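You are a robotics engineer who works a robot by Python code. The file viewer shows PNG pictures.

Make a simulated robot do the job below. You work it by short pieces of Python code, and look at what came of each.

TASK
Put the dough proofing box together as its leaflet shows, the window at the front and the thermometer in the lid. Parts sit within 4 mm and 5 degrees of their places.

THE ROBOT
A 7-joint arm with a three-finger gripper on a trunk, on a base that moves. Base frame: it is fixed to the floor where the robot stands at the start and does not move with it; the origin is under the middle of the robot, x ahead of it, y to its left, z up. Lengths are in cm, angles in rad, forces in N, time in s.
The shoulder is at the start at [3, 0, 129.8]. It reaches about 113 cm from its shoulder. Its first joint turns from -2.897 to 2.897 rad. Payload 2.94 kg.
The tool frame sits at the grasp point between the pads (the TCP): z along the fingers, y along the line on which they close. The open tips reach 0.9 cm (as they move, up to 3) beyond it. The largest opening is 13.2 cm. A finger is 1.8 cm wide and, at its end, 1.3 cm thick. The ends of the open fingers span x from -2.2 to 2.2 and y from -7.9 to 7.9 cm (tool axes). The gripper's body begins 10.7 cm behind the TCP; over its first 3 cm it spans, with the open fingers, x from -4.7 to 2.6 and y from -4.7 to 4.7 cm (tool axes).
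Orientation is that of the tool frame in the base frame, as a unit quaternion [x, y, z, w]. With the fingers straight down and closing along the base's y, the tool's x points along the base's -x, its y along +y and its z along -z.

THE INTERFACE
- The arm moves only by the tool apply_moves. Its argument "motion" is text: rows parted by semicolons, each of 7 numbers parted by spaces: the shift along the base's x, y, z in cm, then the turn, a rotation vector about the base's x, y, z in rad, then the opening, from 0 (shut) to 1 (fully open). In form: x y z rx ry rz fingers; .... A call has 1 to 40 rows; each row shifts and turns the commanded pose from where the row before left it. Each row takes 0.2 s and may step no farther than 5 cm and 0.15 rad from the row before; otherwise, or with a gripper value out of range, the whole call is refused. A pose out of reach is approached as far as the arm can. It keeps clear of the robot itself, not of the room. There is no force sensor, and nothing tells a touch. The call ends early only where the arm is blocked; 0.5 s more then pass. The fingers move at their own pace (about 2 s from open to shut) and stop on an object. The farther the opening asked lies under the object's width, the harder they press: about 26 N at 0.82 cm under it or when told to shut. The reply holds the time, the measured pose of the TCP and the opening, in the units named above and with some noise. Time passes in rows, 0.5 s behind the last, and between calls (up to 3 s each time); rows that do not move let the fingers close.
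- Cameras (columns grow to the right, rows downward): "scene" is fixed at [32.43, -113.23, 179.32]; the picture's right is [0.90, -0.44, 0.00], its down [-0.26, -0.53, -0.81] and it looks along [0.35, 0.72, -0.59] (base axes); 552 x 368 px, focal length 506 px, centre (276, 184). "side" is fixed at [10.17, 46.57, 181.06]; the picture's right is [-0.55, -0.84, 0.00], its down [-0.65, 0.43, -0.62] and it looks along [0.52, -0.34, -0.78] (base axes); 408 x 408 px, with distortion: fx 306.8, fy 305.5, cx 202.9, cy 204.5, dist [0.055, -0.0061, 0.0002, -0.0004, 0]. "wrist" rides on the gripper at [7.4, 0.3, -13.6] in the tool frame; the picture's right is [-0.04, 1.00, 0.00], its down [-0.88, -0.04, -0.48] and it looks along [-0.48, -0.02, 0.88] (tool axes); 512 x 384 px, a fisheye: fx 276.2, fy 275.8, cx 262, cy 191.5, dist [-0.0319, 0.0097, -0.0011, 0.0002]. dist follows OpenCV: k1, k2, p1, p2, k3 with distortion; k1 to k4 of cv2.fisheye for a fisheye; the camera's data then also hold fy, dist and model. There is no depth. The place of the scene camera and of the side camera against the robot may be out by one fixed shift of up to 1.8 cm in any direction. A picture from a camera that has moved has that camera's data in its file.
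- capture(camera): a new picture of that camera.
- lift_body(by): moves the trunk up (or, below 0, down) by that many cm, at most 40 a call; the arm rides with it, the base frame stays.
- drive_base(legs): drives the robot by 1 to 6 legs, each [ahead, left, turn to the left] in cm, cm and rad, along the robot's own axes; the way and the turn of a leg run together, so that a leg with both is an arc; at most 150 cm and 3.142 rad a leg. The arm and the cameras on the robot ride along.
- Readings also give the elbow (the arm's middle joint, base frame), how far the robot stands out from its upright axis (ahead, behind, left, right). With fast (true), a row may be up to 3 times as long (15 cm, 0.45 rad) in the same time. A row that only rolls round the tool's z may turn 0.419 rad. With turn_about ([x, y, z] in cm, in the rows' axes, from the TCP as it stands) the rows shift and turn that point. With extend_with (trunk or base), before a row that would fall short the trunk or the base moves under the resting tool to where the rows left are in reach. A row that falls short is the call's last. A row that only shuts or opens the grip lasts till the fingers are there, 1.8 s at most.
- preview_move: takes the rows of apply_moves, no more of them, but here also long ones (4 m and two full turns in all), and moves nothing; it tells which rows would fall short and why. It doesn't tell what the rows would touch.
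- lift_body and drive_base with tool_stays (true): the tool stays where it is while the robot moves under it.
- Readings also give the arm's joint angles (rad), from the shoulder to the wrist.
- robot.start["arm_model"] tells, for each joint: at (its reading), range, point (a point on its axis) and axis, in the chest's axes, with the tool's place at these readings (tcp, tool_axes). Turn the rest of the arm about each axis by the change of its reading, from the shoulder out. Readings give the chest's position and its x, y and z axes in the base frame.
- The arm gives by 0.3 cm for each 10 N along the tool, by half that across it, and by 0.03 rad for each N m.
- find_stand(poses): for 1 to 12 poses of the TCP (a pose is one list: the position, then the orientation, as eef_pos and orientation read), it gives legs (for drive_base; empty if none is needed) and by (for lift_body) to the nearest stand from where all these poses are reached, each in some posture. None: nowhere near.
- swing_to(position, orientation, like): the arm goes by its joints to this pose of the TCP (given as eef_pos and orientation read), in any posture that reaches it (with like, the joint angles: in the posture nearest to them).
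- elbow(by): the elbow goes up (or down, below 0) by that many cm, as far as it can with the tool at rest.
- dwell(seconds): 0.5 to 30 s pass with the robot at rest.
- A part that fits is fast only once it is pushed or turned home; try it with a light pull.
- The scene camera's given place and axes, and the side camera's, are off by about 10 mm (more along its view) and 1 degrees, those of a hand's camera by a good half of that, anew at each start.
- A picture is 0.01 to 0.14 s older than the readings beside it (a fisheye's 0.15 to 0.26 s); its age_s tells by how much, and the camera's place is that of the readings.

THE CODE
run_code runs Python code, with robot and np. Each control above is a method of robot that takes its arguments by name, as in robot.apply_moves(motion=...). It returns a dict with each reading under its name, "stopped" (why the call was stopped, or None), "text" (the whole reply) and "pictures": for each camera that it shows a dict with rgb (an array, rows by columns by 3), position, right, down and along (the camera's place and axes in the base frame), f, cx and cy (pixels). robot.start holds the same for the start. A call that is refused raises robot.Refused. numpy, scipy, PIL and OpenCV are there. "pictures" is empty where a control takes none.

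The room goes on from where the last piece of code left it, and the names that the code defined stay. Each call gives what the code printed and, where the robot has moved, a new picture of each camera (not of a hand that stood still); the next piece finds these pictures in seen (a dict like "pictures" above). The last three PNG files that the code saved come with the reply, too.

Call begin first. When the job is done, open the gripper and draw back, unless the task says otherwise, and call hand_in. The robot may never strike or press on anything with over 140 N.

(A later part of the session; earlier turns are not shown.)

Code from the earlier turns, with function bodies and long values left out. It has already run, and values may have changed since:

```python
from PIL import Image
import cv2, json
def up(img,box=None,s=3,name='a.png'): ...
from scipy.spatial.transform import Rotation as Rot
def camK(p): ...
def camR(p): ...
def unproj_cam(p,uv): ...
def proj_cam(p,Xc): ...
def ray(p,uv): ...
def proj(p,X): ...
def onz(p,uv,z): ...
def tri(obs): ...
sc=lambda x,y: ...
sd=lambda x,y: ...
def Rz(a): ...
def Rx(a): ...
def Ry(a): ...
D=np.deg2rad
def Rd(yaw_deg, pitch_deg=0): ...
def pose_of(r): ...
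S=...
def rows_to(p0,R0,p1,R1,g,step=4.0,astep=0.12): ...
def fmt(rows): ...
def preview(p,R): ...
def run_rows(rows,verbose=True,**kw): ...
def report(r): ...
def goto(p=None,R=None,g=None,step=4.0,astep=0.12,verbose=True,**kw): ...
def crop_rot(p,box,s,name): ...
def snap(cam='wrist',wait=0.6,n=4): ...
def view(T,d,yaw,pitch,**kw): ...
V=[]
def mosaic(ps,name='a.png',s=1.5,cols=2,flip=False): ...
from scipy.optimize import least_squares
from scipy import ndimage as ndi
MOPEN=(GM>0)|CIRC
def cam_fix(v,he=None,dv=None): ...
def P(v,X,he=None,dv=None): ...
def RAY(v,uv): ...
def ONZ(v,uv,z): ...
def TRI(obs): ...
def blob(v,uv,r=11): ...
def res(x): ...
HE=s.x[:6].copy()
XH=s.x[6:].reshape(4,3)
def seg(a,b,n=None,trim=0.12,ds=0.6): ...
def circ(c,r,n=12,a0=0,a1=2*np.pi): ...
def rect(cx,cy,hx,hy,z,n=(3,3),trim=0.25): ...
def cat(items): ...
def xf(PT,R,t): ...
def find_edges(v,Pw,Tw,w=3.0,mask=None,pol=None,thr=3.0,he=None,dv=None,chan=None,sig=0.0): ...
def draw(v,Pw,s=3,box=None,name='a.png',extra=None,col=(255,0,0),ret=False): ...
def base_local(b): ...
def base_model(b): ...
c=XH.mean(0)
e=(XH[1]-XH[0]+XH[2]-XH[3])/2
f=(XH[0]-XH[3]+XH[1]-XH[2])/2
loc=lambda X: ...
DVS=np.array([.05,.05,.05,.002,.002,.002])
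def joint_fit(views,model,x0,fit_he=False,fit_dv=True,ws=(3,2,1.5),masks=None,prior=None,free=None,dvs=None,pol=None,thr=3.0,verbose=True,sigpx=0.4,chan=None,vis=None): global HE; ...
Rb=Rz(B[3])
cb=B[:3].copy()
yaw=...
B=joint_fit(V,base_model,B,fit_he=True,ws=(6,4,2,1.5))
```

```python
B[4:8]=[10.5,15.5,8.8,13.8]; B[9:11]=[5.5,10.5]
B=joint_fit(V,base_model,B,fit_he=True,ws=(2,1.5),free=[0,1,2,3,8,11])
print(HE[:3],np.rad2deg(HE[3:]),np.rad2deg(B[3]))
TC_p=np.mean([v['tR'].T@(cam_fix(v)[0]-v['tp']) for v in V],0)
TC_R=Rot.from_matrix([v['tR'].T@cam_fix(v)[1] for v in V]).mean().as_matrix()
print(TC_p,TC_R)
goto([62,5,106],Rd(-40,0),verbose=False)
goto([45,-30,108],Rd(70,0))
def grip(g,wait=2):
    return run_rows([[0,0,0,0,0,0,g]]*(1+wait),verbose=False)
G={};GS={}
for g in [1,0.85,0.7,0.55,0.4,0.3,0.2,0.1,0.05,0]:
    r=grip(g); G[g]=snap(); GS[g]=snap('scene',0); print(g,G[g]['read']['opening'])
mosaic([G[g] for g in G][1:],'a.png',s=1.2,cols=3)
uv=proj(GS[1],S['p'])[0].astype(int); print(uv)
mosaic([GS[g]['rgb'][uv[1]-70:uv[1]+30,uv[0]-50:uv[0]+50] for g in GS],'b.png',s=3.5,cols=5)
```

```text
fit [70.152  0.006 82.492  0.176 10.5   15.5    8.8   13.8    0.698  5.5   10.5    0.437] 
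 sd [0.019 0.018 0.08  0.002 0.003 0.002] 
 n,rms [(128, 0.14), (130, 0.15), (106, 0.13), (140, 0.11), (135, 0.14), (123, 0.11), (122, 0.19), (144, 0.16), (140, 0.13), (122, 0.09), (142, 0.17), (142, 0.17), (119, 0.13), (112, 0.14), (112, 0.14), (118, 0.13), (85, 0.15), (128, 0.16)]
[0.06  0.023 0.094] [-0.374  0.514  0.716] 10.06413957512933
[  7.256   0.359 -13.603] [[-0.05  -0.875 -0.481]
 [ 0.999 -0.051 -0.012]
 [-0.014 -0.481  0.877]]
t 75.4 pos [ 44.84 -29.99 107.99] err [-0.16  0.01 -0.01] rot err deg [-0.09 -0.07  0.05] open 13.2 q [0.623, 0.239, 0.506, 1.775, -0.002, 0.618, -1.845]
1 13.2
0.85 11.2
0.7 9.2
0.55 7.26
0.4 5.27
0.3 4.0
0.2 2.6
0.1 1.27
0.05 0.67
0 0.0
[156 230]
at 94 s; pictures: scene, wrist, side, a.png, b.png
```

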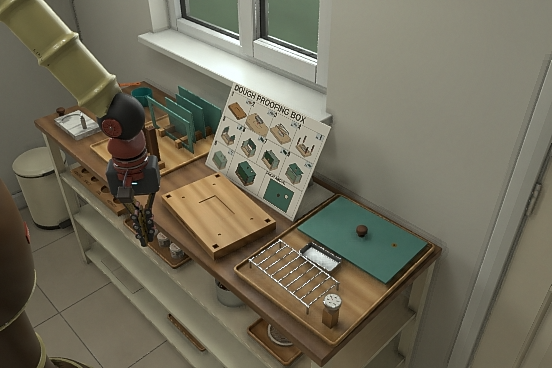

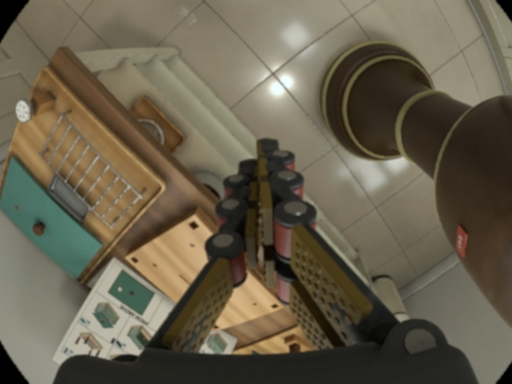

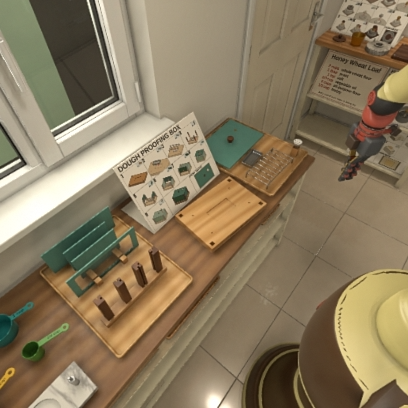

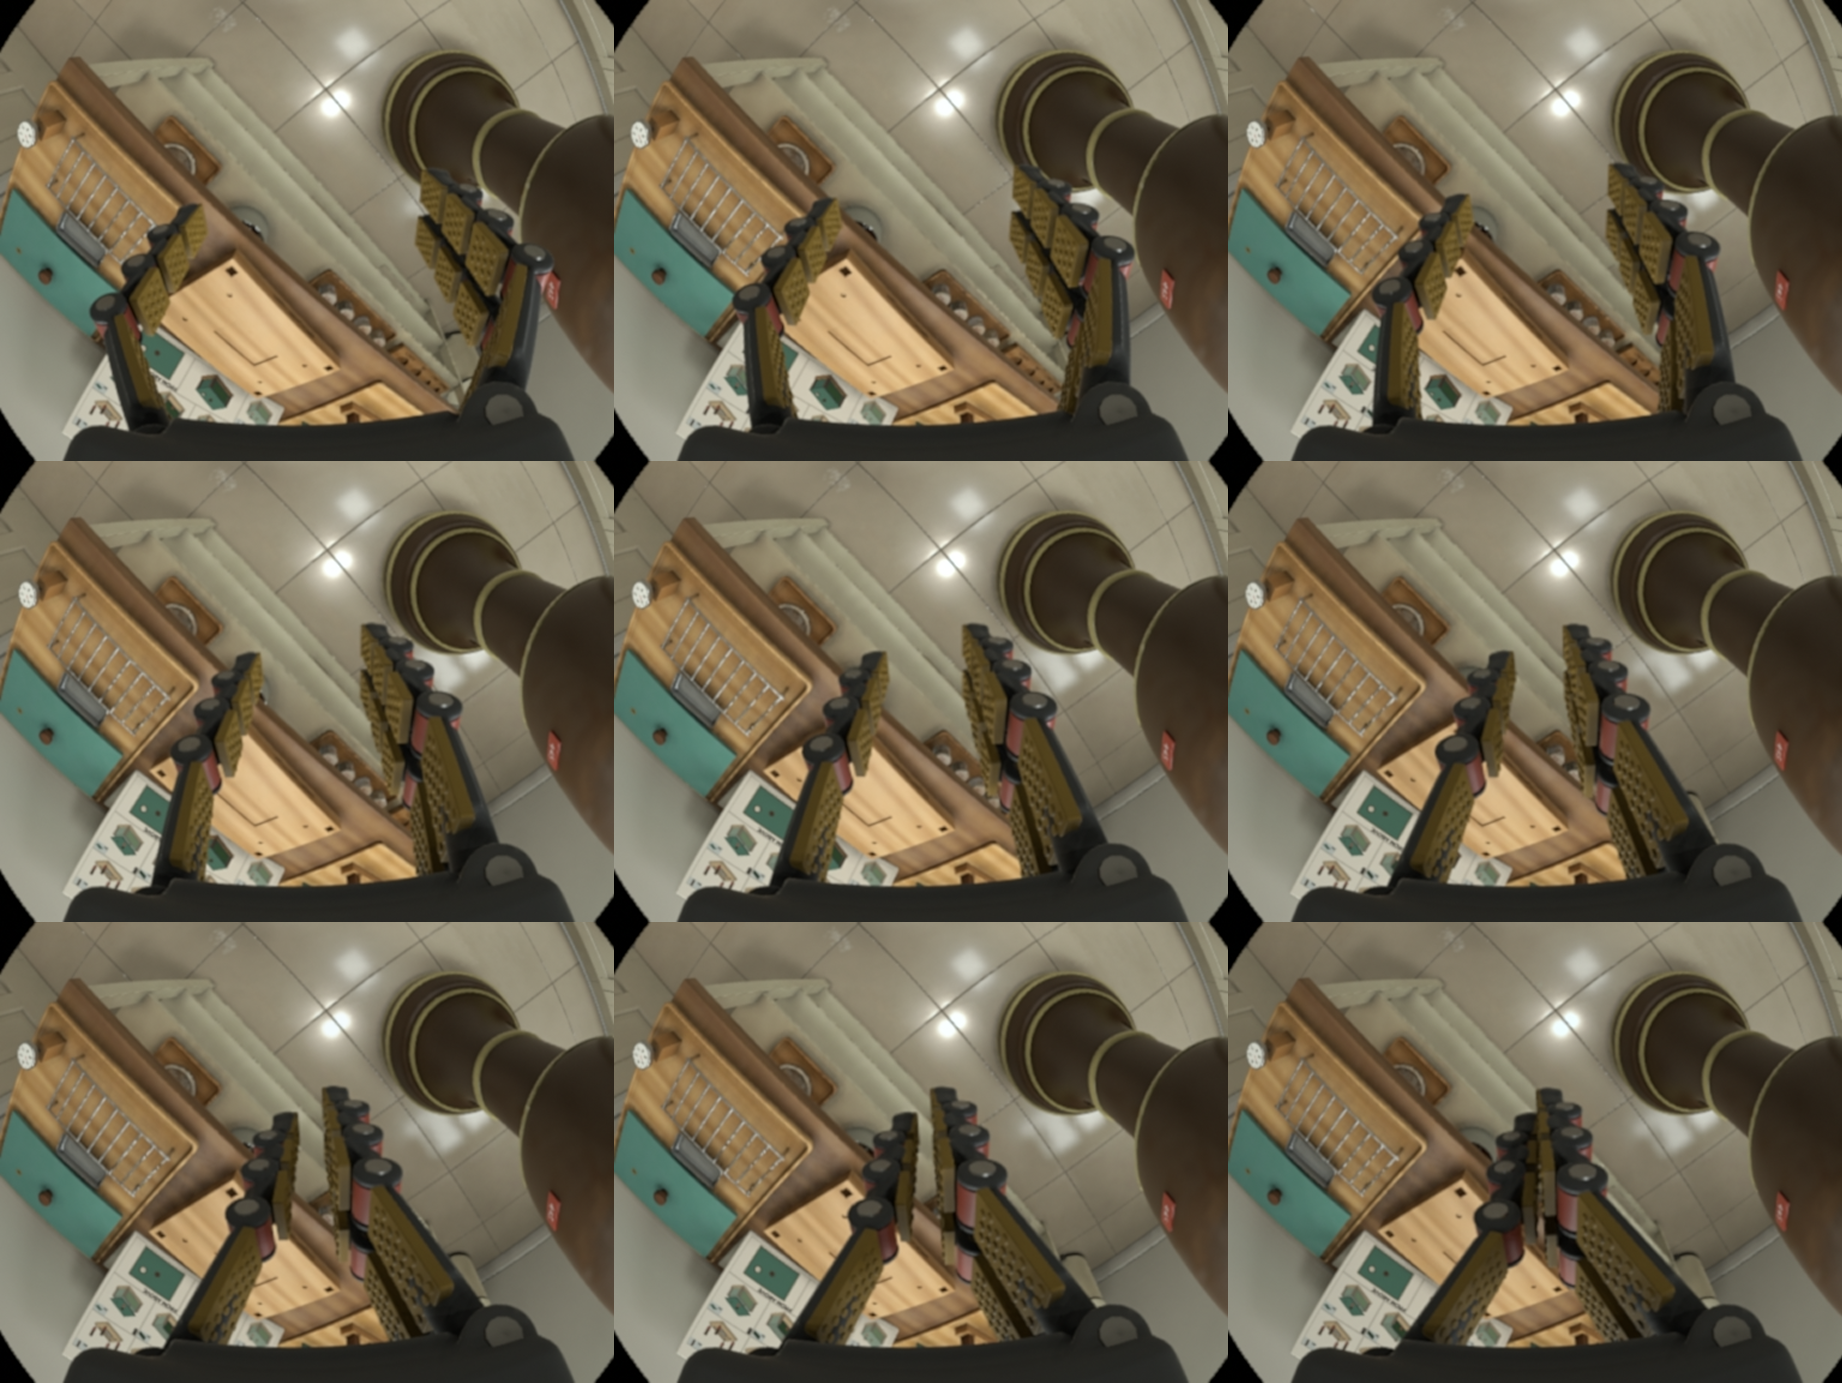

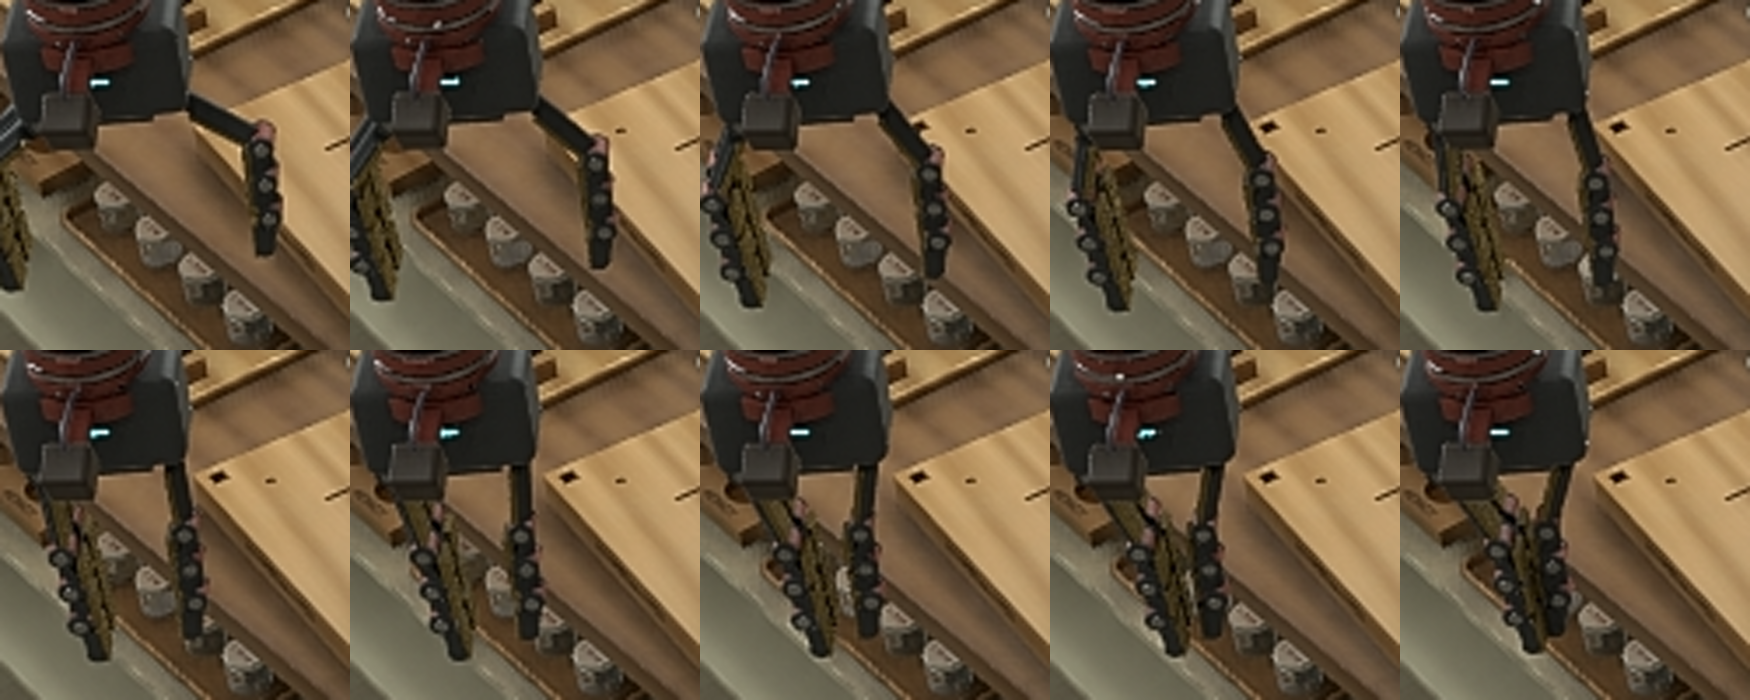

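```python
def grid_img(im,box,s,step=10):
    x0,y0,x1,y1=box
    o=cv2.resize(np.ascontiguousarray(im[y0:y1,x0:x1]),None,fx=s,fy=s,interpolation=cv2.INTER_CUBIC)
    for x in range((x0//step+1)*step,x1,step):
        X=int((x-x0+.5)*s); cv2.line(o,(X,0),(X,8),(255,255,0),1)
        if x%(2*step)==0: cv2.putText(o,str(x),(X-14,22),cv2.FONT_HERSHEY_SIMPLEX,0.45,(255,255,0),1,cv2.LINE_AA)
    for y in range((y0//step+1)*step,y1,step):
        Y=int((y-y0+.5)*s); cv2.line(o,(0,Y),(8,Y),(255,255,0),1)
        if y%(2*step)==0: cv2.putText(o,str(y),(10,Y+4),cv2.FONT_HERSHEY_SIMPLEX,0.45,(255,255,0),1,cv2.LINE_AA)
    return o
def PT(X,v=None):  # tool frame -> pixel
    return proj_cam(V[0],(np.array(X,float).reshape(-1,3)-TC_p)@TC_R)
def tool_plane(uv,axis,val):
    d=unproj_cam(V[0],uv)@TC_R.T; return TC_p+d*((val-TC_p[axis])/d[:,axis])[:,None]
def tipz(w):
    return 3.0 if w<8 else 0.9
ims=[]
for g in [1,0.55,0.2,0.05]:
    im=np.clip(255*(G[g]['img']/255)**0.6,0,255).astype(np.uint8)
    w=G[g]['read']['opening']; box=(110,125,420,275); s=4
    o=grid_img(im,box,s)
    z=tipz(w)
    pts=[(x,-w/2,zz) for x in(-.9,.9) for zz in (z,z-2,z-4)]+[(x,w/2,zz) for x in(-2.2,-.4,.4,2.2) for zz in (z,z-2,z-4)]
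    for u in PT(pts):
        q=(u-box[:2]+.5)*s-.5; cv2.circle(o,(int(q[0]),int(q[1])),2,(255,0,0),-1)
    ims.append(o)
Image.fromarray(np.vstack(ims[:2])).save('a.png');Image.fromarray(np.vstack(ims[2:])).save('b.png')
```

```text
at 94 s; pictures: a.png, b.png
```

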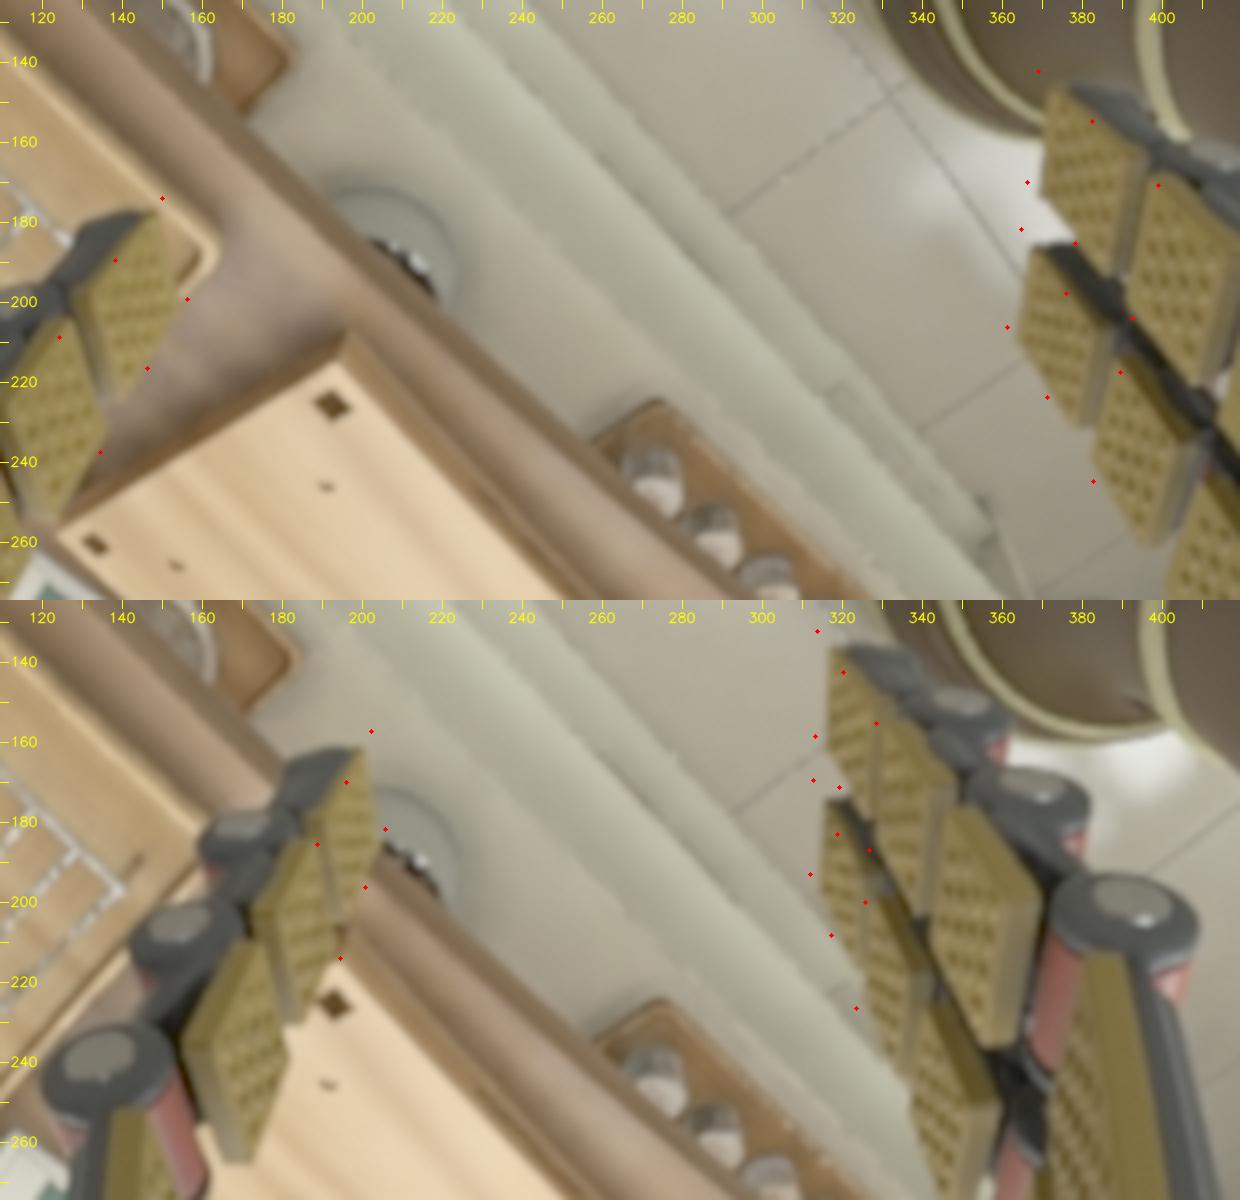

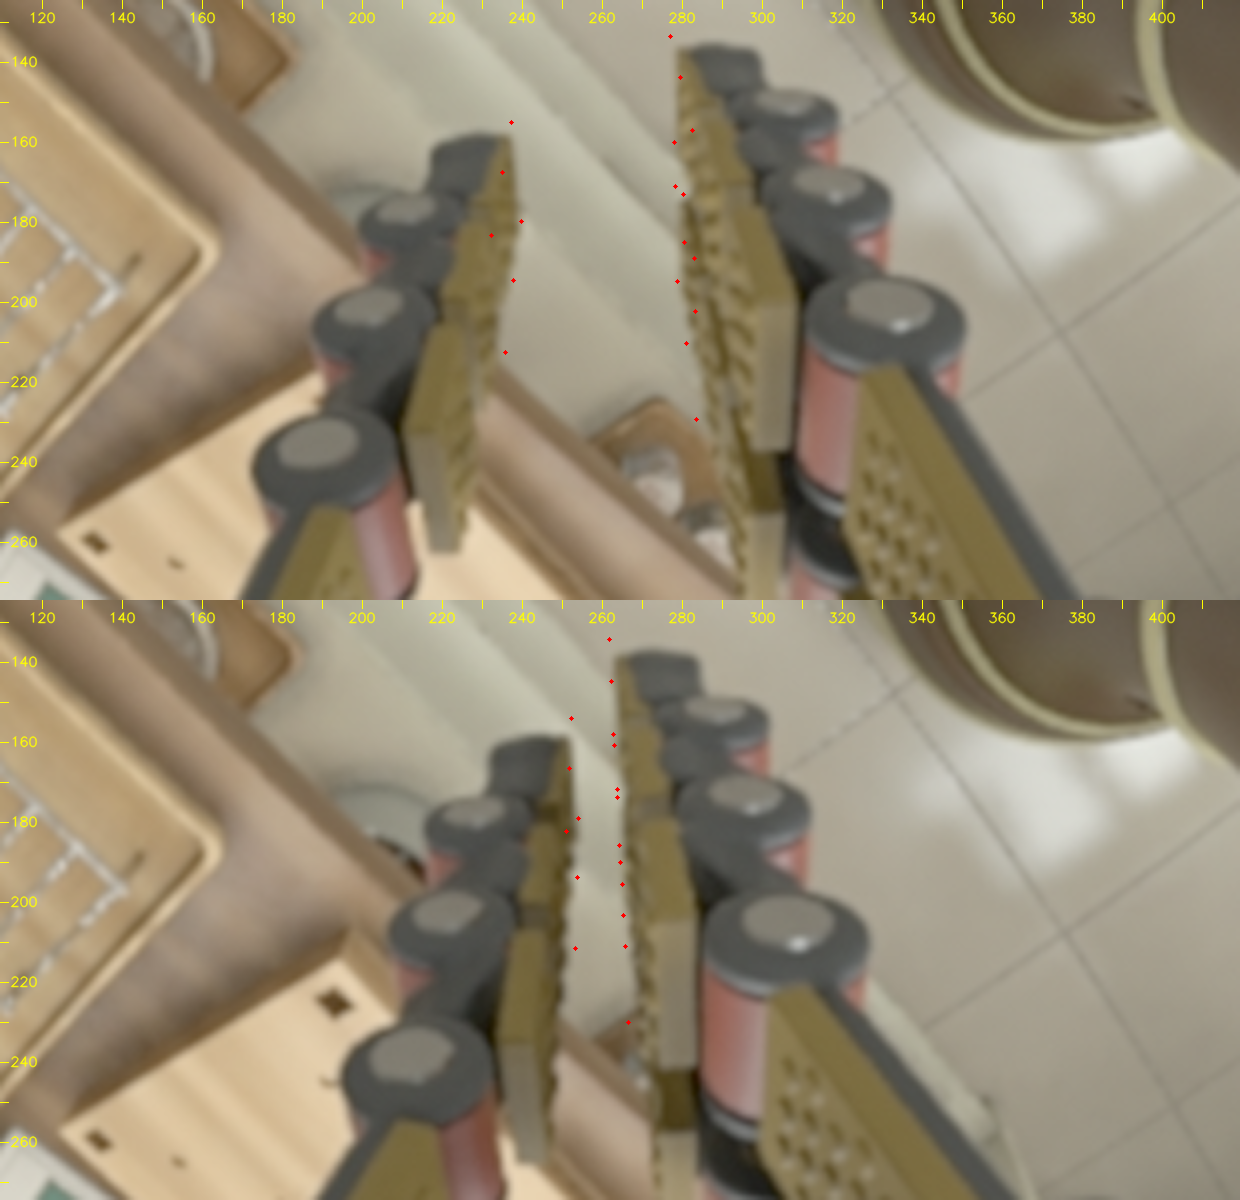

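```python
def tipz(w): return 3.0-(6.09-np.sqrt(6.09**2-(w/2-2.0)**2))
grip(1.0)
def sync(r):
    S['last']=r; p,R=pose_of(r); S['p'],S['R']=p,R
r=robot.drive_base(legs=[[13,-10,0]]); print(r['text']); sync(r)
goto([70,-20,106],Rd(18,0))
W=[]
W.append(view(cb+Rb@[0,-10,0],18,10,-10))
T1=np.array([84.,-30,81])
for d,yaw,pitch in [(14,18,-15),(12,18,10),(14,-72,-10),(14,108,-10)]:
    W.append(view(T1,d,yaw,pitch))
Bt=joint_fit([W[0]],base_model,B,fit_dv=False,ws=(6,3,1.5),free=[0,1,2,3]); print(Bt[:4]-B[:4])
mosaic(W[1:],s=1.8)
```

```text
t: 98.9
eef_pos: [58.4, -39.8, 107.81]
orientation: [-0.576, 0.818, 0.0, 0.004]
opening: 13.14
joint angles: [0.628, 0.239, 0.506, 1.775, 0.012, 0.616, -1.859]
elbow: [35.19, -23.44, 166.0]
trunk travel left (down, up): [-37.1, 16.9]
robot x, y, heading: [12.93, -9.64, 0.004]
stands out: [53.4, 28.4, 27.1, 39.4]
chest position: [13.88, -10.05, 130.7]
chest axes: [[1.0, 0.0029, -0.0043], [-0.0029, 1.0, 0.0019], [0.0043, -0.0018, 1.0]]
t 101.5 pos [ 69.92 -19.66 105.97] err [-0.08  0.34 -0.03] rot err deg [-0.11 -0.02 -0.28] open 13.14 q [0.187, 0.307, 0.501, 1.691, 0.0, 0.637, -0.492]
t 103.0 pos [ 65.61 -10.35  99.69] err [-0.646  0.116  0.216] rot err deg [-0.16 -0.11 -0.08] open 13.14 q [-0.003, 0.403, 0.545, 1.677, -0.051, 0.684, -0.124]
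t 105.6 pos [ 80.37 -30.77  94.92] err [-0.479 -0.041  0.299] rot err deg [ 0.03  0.02 -0.13] open 13.14 q [0.265, 0.904, 0.337, 1.103, -0.166, 1.021, -0.471]
t 108.1 pos [ 76.66 -32.02  90.69] err [-0.193  0.05   0.276] rot err deg [ 0.14  0.26 -0.3 ] open 13.14 q [0.405, 0.66, 0.571, 1.393, 0.298, 0.401, -0.983]
t 111.9 pos [ 82.62 -25.44  94.44] err [-0.288  0.292  0.151] rot err deg [-0.02  0.22 -0.02] open 13.14 q [0.293, 0.852, 0.346, 1.203, 0.192, 0.85, 0.833]
t 118.5 pos [ 84.85 -34.23  94.66] err [-0.242  0.038  0.371] rot err deg [ 0.1   0.28 -0.06] open 13.14 q [0.295, 0.833, 0.356, 1.225, -0.243, 0.639, -1.99]
fit [70.261  0.078 82.547  0.177 10.5   15.5    8.8   13.8    0.698  5.5   10.5    0.437] 
 sd [0.008 0.009 0.018 0.001] 
 n,rms [(113, 0.13)]
[0.108 0.073 0.055 0.001]
at 119 s; pictures: scene, wrist, side, a.png
```

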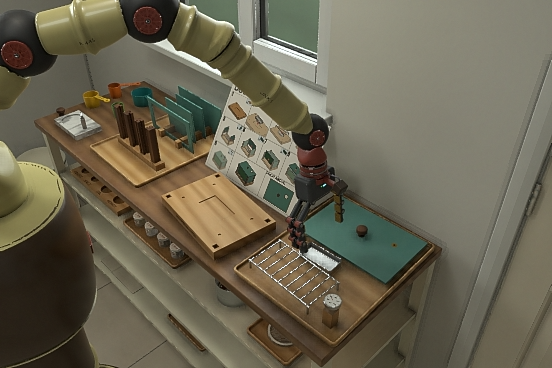

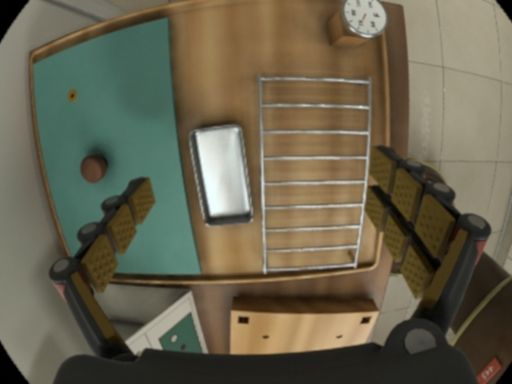

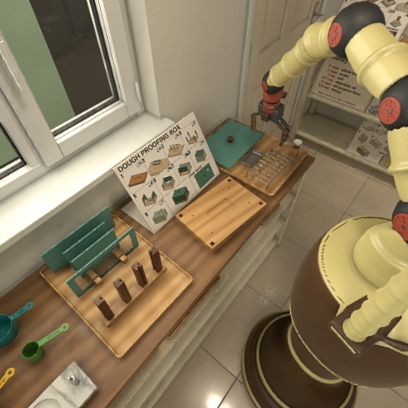

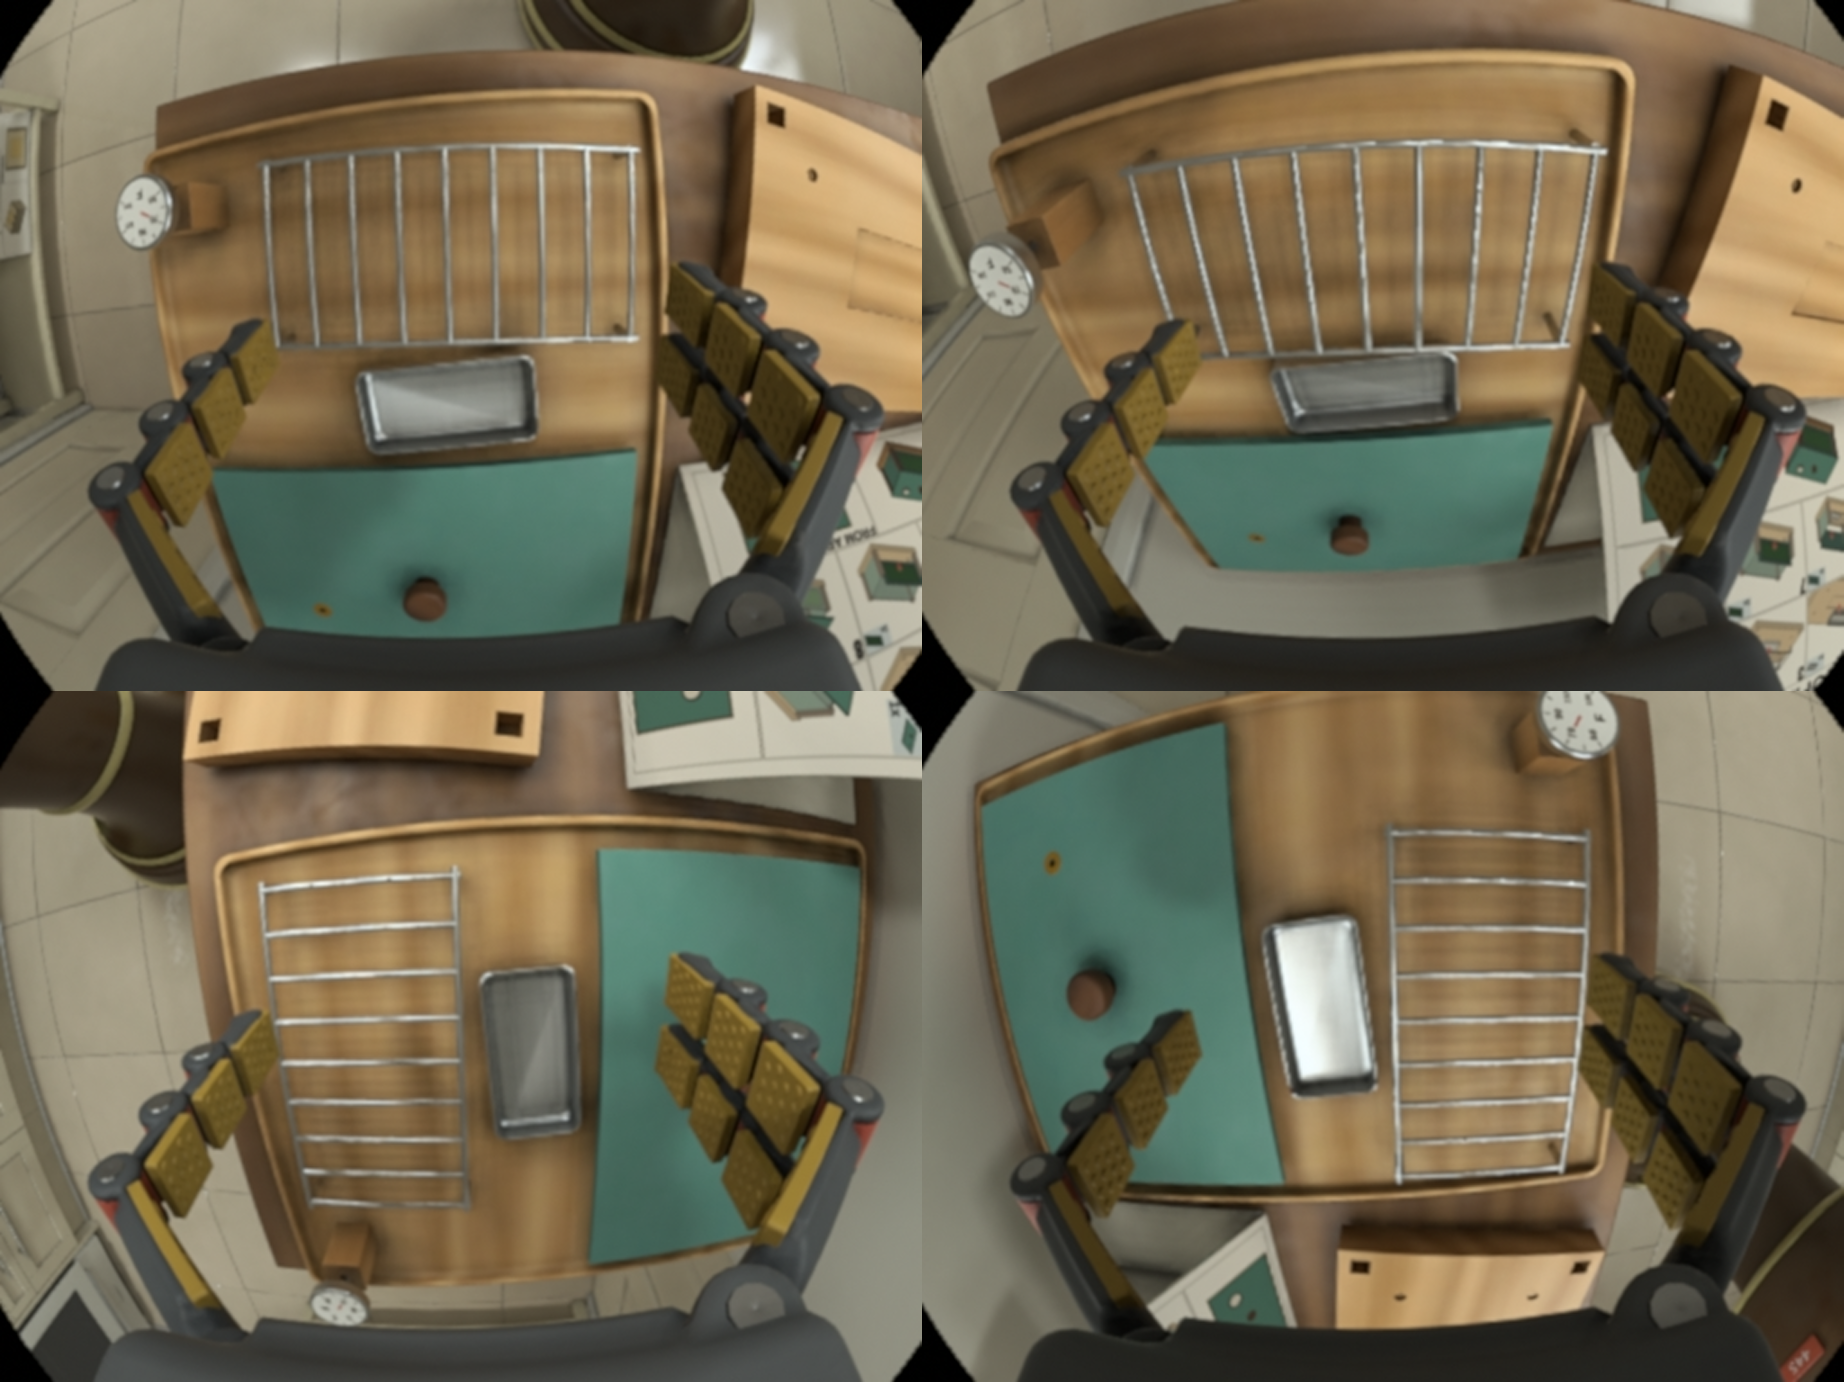

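```python
def mz(x,y,s=1.8,cols=2,views=None):
    w,h=round(512*s),round(384*s); i=int(x//w)+cols*int(y//h)
    return views[i],((x%w+.5)/s-.5,(y%h+.5)/s-.5)
def tri_m(pts,views,s=1.8,cols=2): return TRI([mz(x,y,s,cols,views) for x,y in pts])
Q={'rack FR':[(266,164),(1129,174),(310,1201),(1587,838)],'rack FL':[(634,151),(1599,151),(262,889),(1562,1168)],'rack BL':[(632,339),(1565,344),(456,876),(1399,1179)],'rack BR':[(277,346),(468,1205),(1391,832)],
'foot FL':[(612,157),(1573,133),(1550,1144)],'foot BL':[(616,327),(1546,316)],
'tray FR':[(355,373),(1270,365),(494,1140),(1358,913)],'tray FL':[(534,354),(1456,351),(478,971),(1379,1091)],'tray BL':[(539,439),(1460,421),(577,964),(1291,1099)],'tray BR':[(367,455),(1288,434),(580,1135),(1261,922)],
'lid FL':[(635,449),(1552,420),(598,849),(1284,1184)],'lid FR':[(589,1264),(1224,724)],'lid BR':[(1216,567),(982,804)],'lid BL':[(1521,556),(860,868)],
'lidhole':[(322,610),(1256,538),(1052,863)],'knob':[(425,602),(1349,541),(1088,995)],'dial':[(143,212),(1001,279),(339,1307),(1579,721)],
'basebottomFR':[(736,95),(1731,68),(1599,1224)]}
QX={}
for k,pts in Q.items():
    QX[k],e=tri_m(pts,W[1:]); print(k,QX[k],e)
up(W[1]['rgb'],(180,170,320,270),8,'a.png');up(W[2]['rgb'],(170,170,320,260),8,'b.png');up(W[4]['rgb'],(170,110,280,240),8,'c.png')
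```

```text
rack FR [ 76.197 -44.255  82.391] [0.11, 0.13, 0.12, 0.13]
rack FL [ 70.185 -23.947  82.417] [0.18, 0.03, 0.05, 0.18]
rack BL [ 80.738 -20.869  82.499] [0.11, 0.14, 0.14, 0.09]
rack BR [ 86.749 -41.223  82.182] [0.07, 0.08, 0.12]
foot FL [ 70.251 -24.206  79.462] [0.13, 0.11, 0.08]
foot BL [ 80.725 -21.077  79.805] [0.05, 0.05]
tray FR [ 87.334 -36.297  81.084] [0.2, 0.1, 0.08, 0.16]
tray FL [ 83.446 -26.025  81.135] [0.11, 0.12, 0.11, 0.16]
tray BL [ 88.708 -24.026  81.324] [0.05, 0.16, 0.06, 0.22]
tray BR [ 92.614 -34.493  81.414] [0.16, 0.08, 0.02, 0.22]
lid FL [ 88.101 -17.149  80.758] [0.03, 0.06, 0.04, 0.07]
lid FR [ 97.943 -45.894  81.175] [0.03, 0.03]
lid BR [117.043 -39.663  81.133] [0.14, 0.14]
lid BL [107.343 -10.295  80.959] [0.28, 0.28]
lidhole [108.486 -35.789  81.149] [0.09, 0.03, 0.08]
knob [102.73  -28.233  83.101] [0.11, 0.06, 0.07]
dial [ 79.824 -48.874  87.443] [0.06, 0.1, 0.04, 0.02]
basebottomFR [ 62.776 -17.358  80.024] [0.41, 0.2, 0.6]
at 119 s; pictures: a.png, b.png, c.png
```

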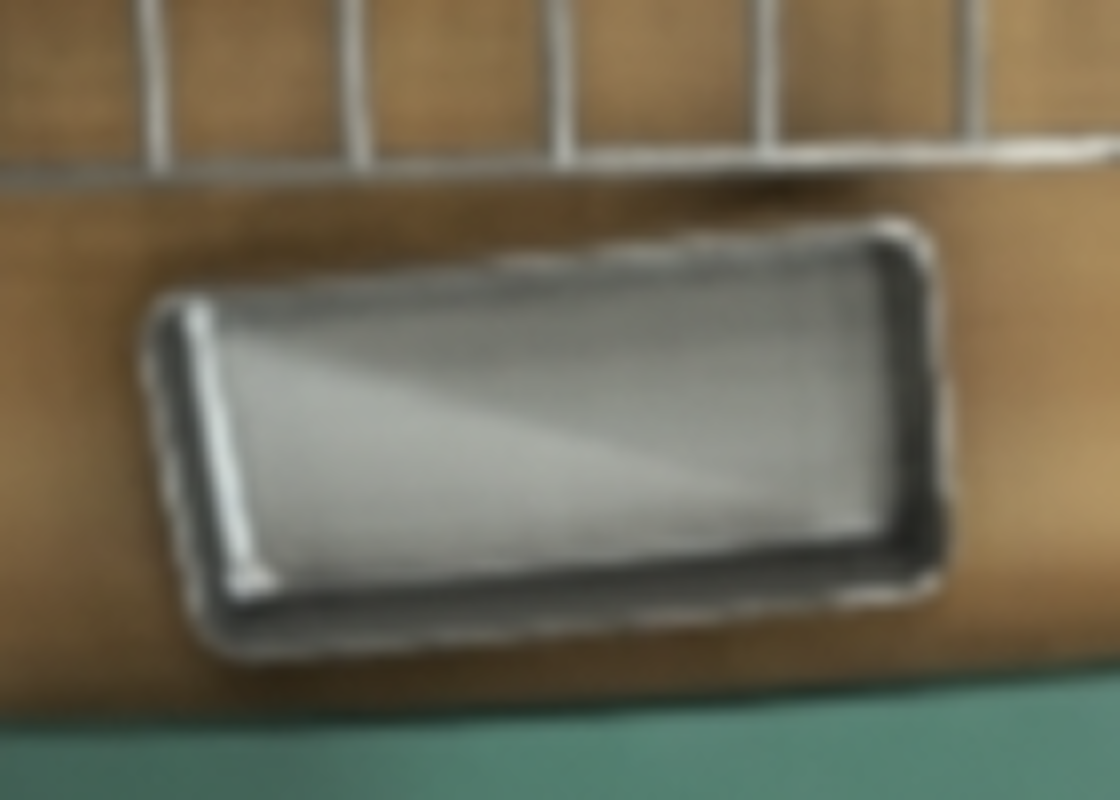

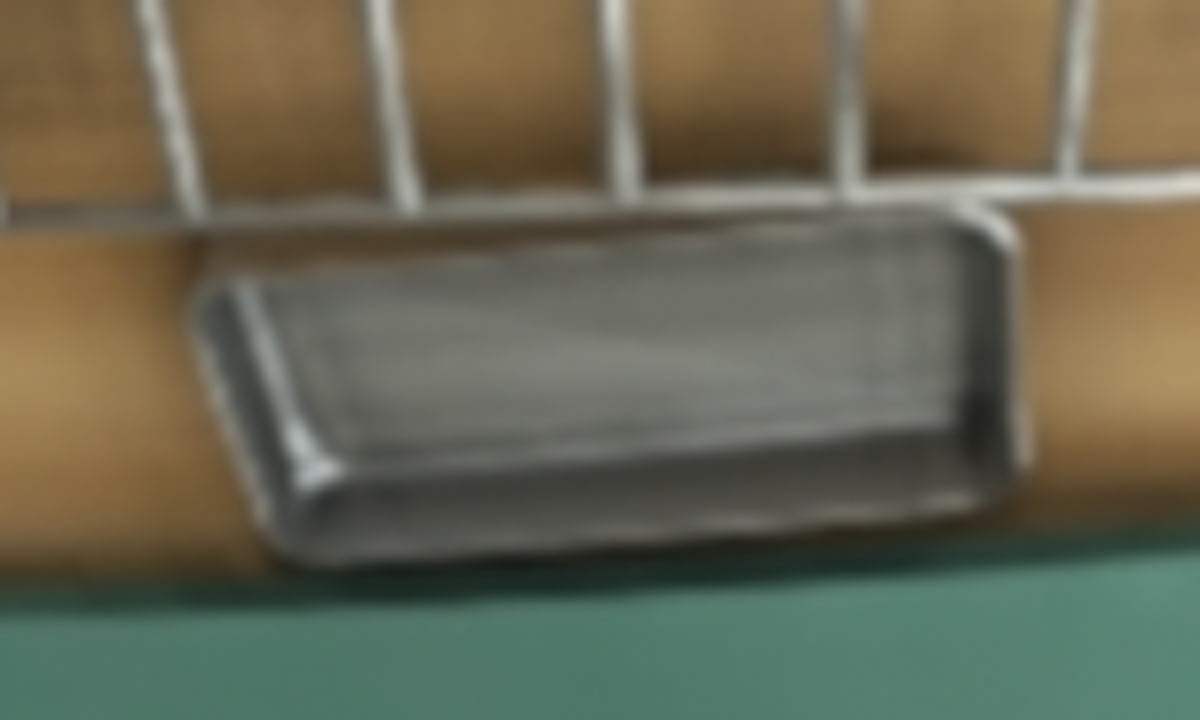

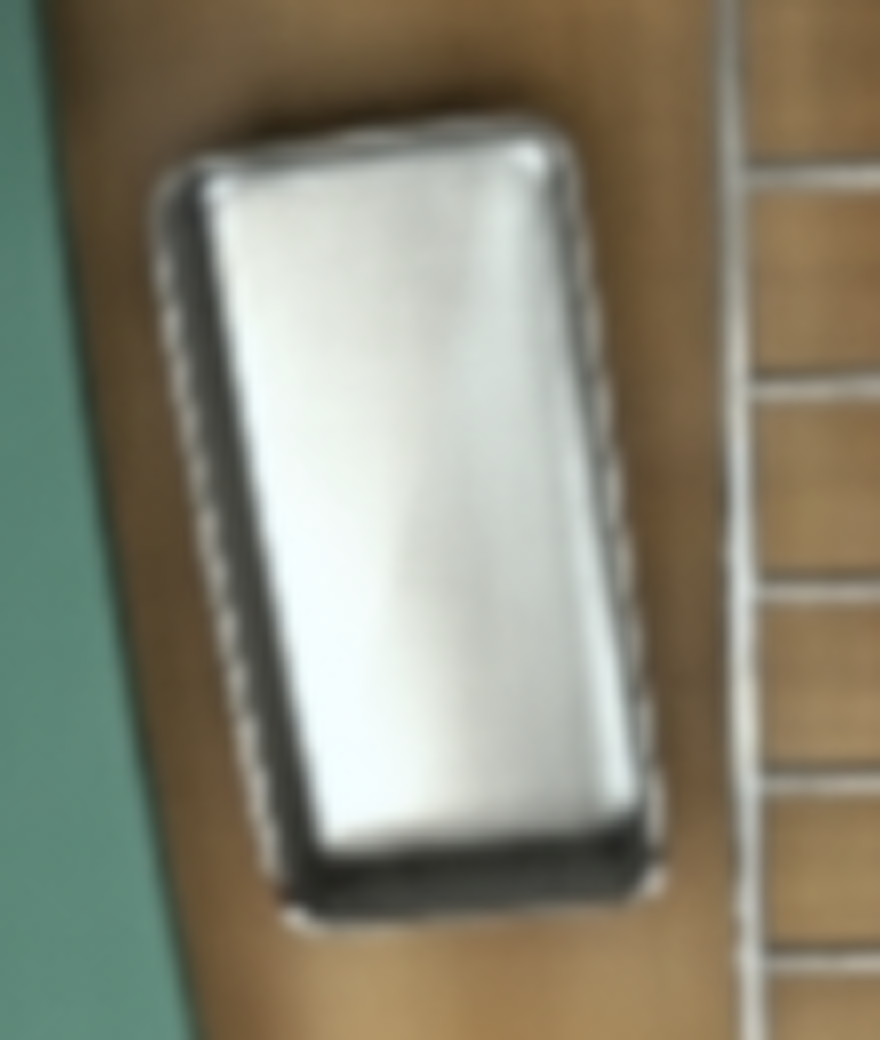

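```python
def tray_model(t): return xf(cat(rect(0,0,t[4],t[5],0,(6,12),0.17)),Rz(t[3]),t[:3])
TR=np.r_[np.mean([QX['tray '+k] for k in('FR','FL','BL','BR')],0),D(20.5),2.8,5.55]
sat=lambda im:(im[...,0]-im[...,2])/(im.sum(2)+10)*400
TR=joint_fit(W[1:],tray_model,TR,fit_dv=False,ws=(3,2,1.5),chan=sat); print(np.rad2deg(TR[3]))
ims=[]
for v in W[1:]:
    u=P(v,TR[:3])[0].astype(int); ims.append(draw(v,tray_model(TR)[0],5,(u[0]-65,u[1]-65,u[0]+65,u[1]+65),ret=True))
mosaic(ims,'a.png',1,2)
def ortho(v,c,yaw,z,hx,hy,s=40,R=None):
    # picture of the plane z: up = local +x, right = local -y
    a=np.arange(hx,-hx,-1/s)-.5/s; b=np.arange(hy,-hy,-1/s)-.5/s
    A,Bb=np.meshgrid(a,b,indexing='ij'); X=np.c_[A.ravel(),Bb.ravel(),0*A.ravel()]@(Rz(yaw) if R is None else R).T+[c[0],c[1],z]
    uv=P(v,X).reshape(*A.shape,2).astype(np.float32)
    im=np.clip(cv2.remap(v['img'],uv[...,0],uv[...,1],cv2.INTER_CUBIC),0,255).astype(np.uint8)
    return im
def ticks(im,hx,hy,s,step=1,full=False):
    im=im.copy();H,Wd=im.shape[:2]
    for k in np.arange(-int(hy/step),int(hy/step)+1):
        X=int(round((hy-k*step)*s)); cv2.line(im,(X,0),(X,H if (full or k==0) else 10),(0,255,255) if k==0 else (255,255,0),1)
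    for k in np.arange(-int(hx/step),int(hx/step)+1):
        Y=int(round((hx-k*step)*s)); cv2.line(im,(0,Y),(Wd if (full or k==0) else 10,Y),(0,255,255) if k==0 else (255,255,0),1)
    return im
mosaic([ticks(ortho(V[i],B[:2],B[3],B[2],4,7,50),4,7,50) for i in (0,3,5,7,8,14)],'b.png',1,2)
```

```text
fit [ 87.992 -30.179  81.369   0.374   2.881   5.587] 
 sd [0.01  0.01  0.021 0.003 0.006 0.011] 
 n,rms [(36, 0.59), (30, 0.49), (36, 0.43), (36, 0.93)]
21.404966809433727
at 119 s; pictures: a.png, b.png
```

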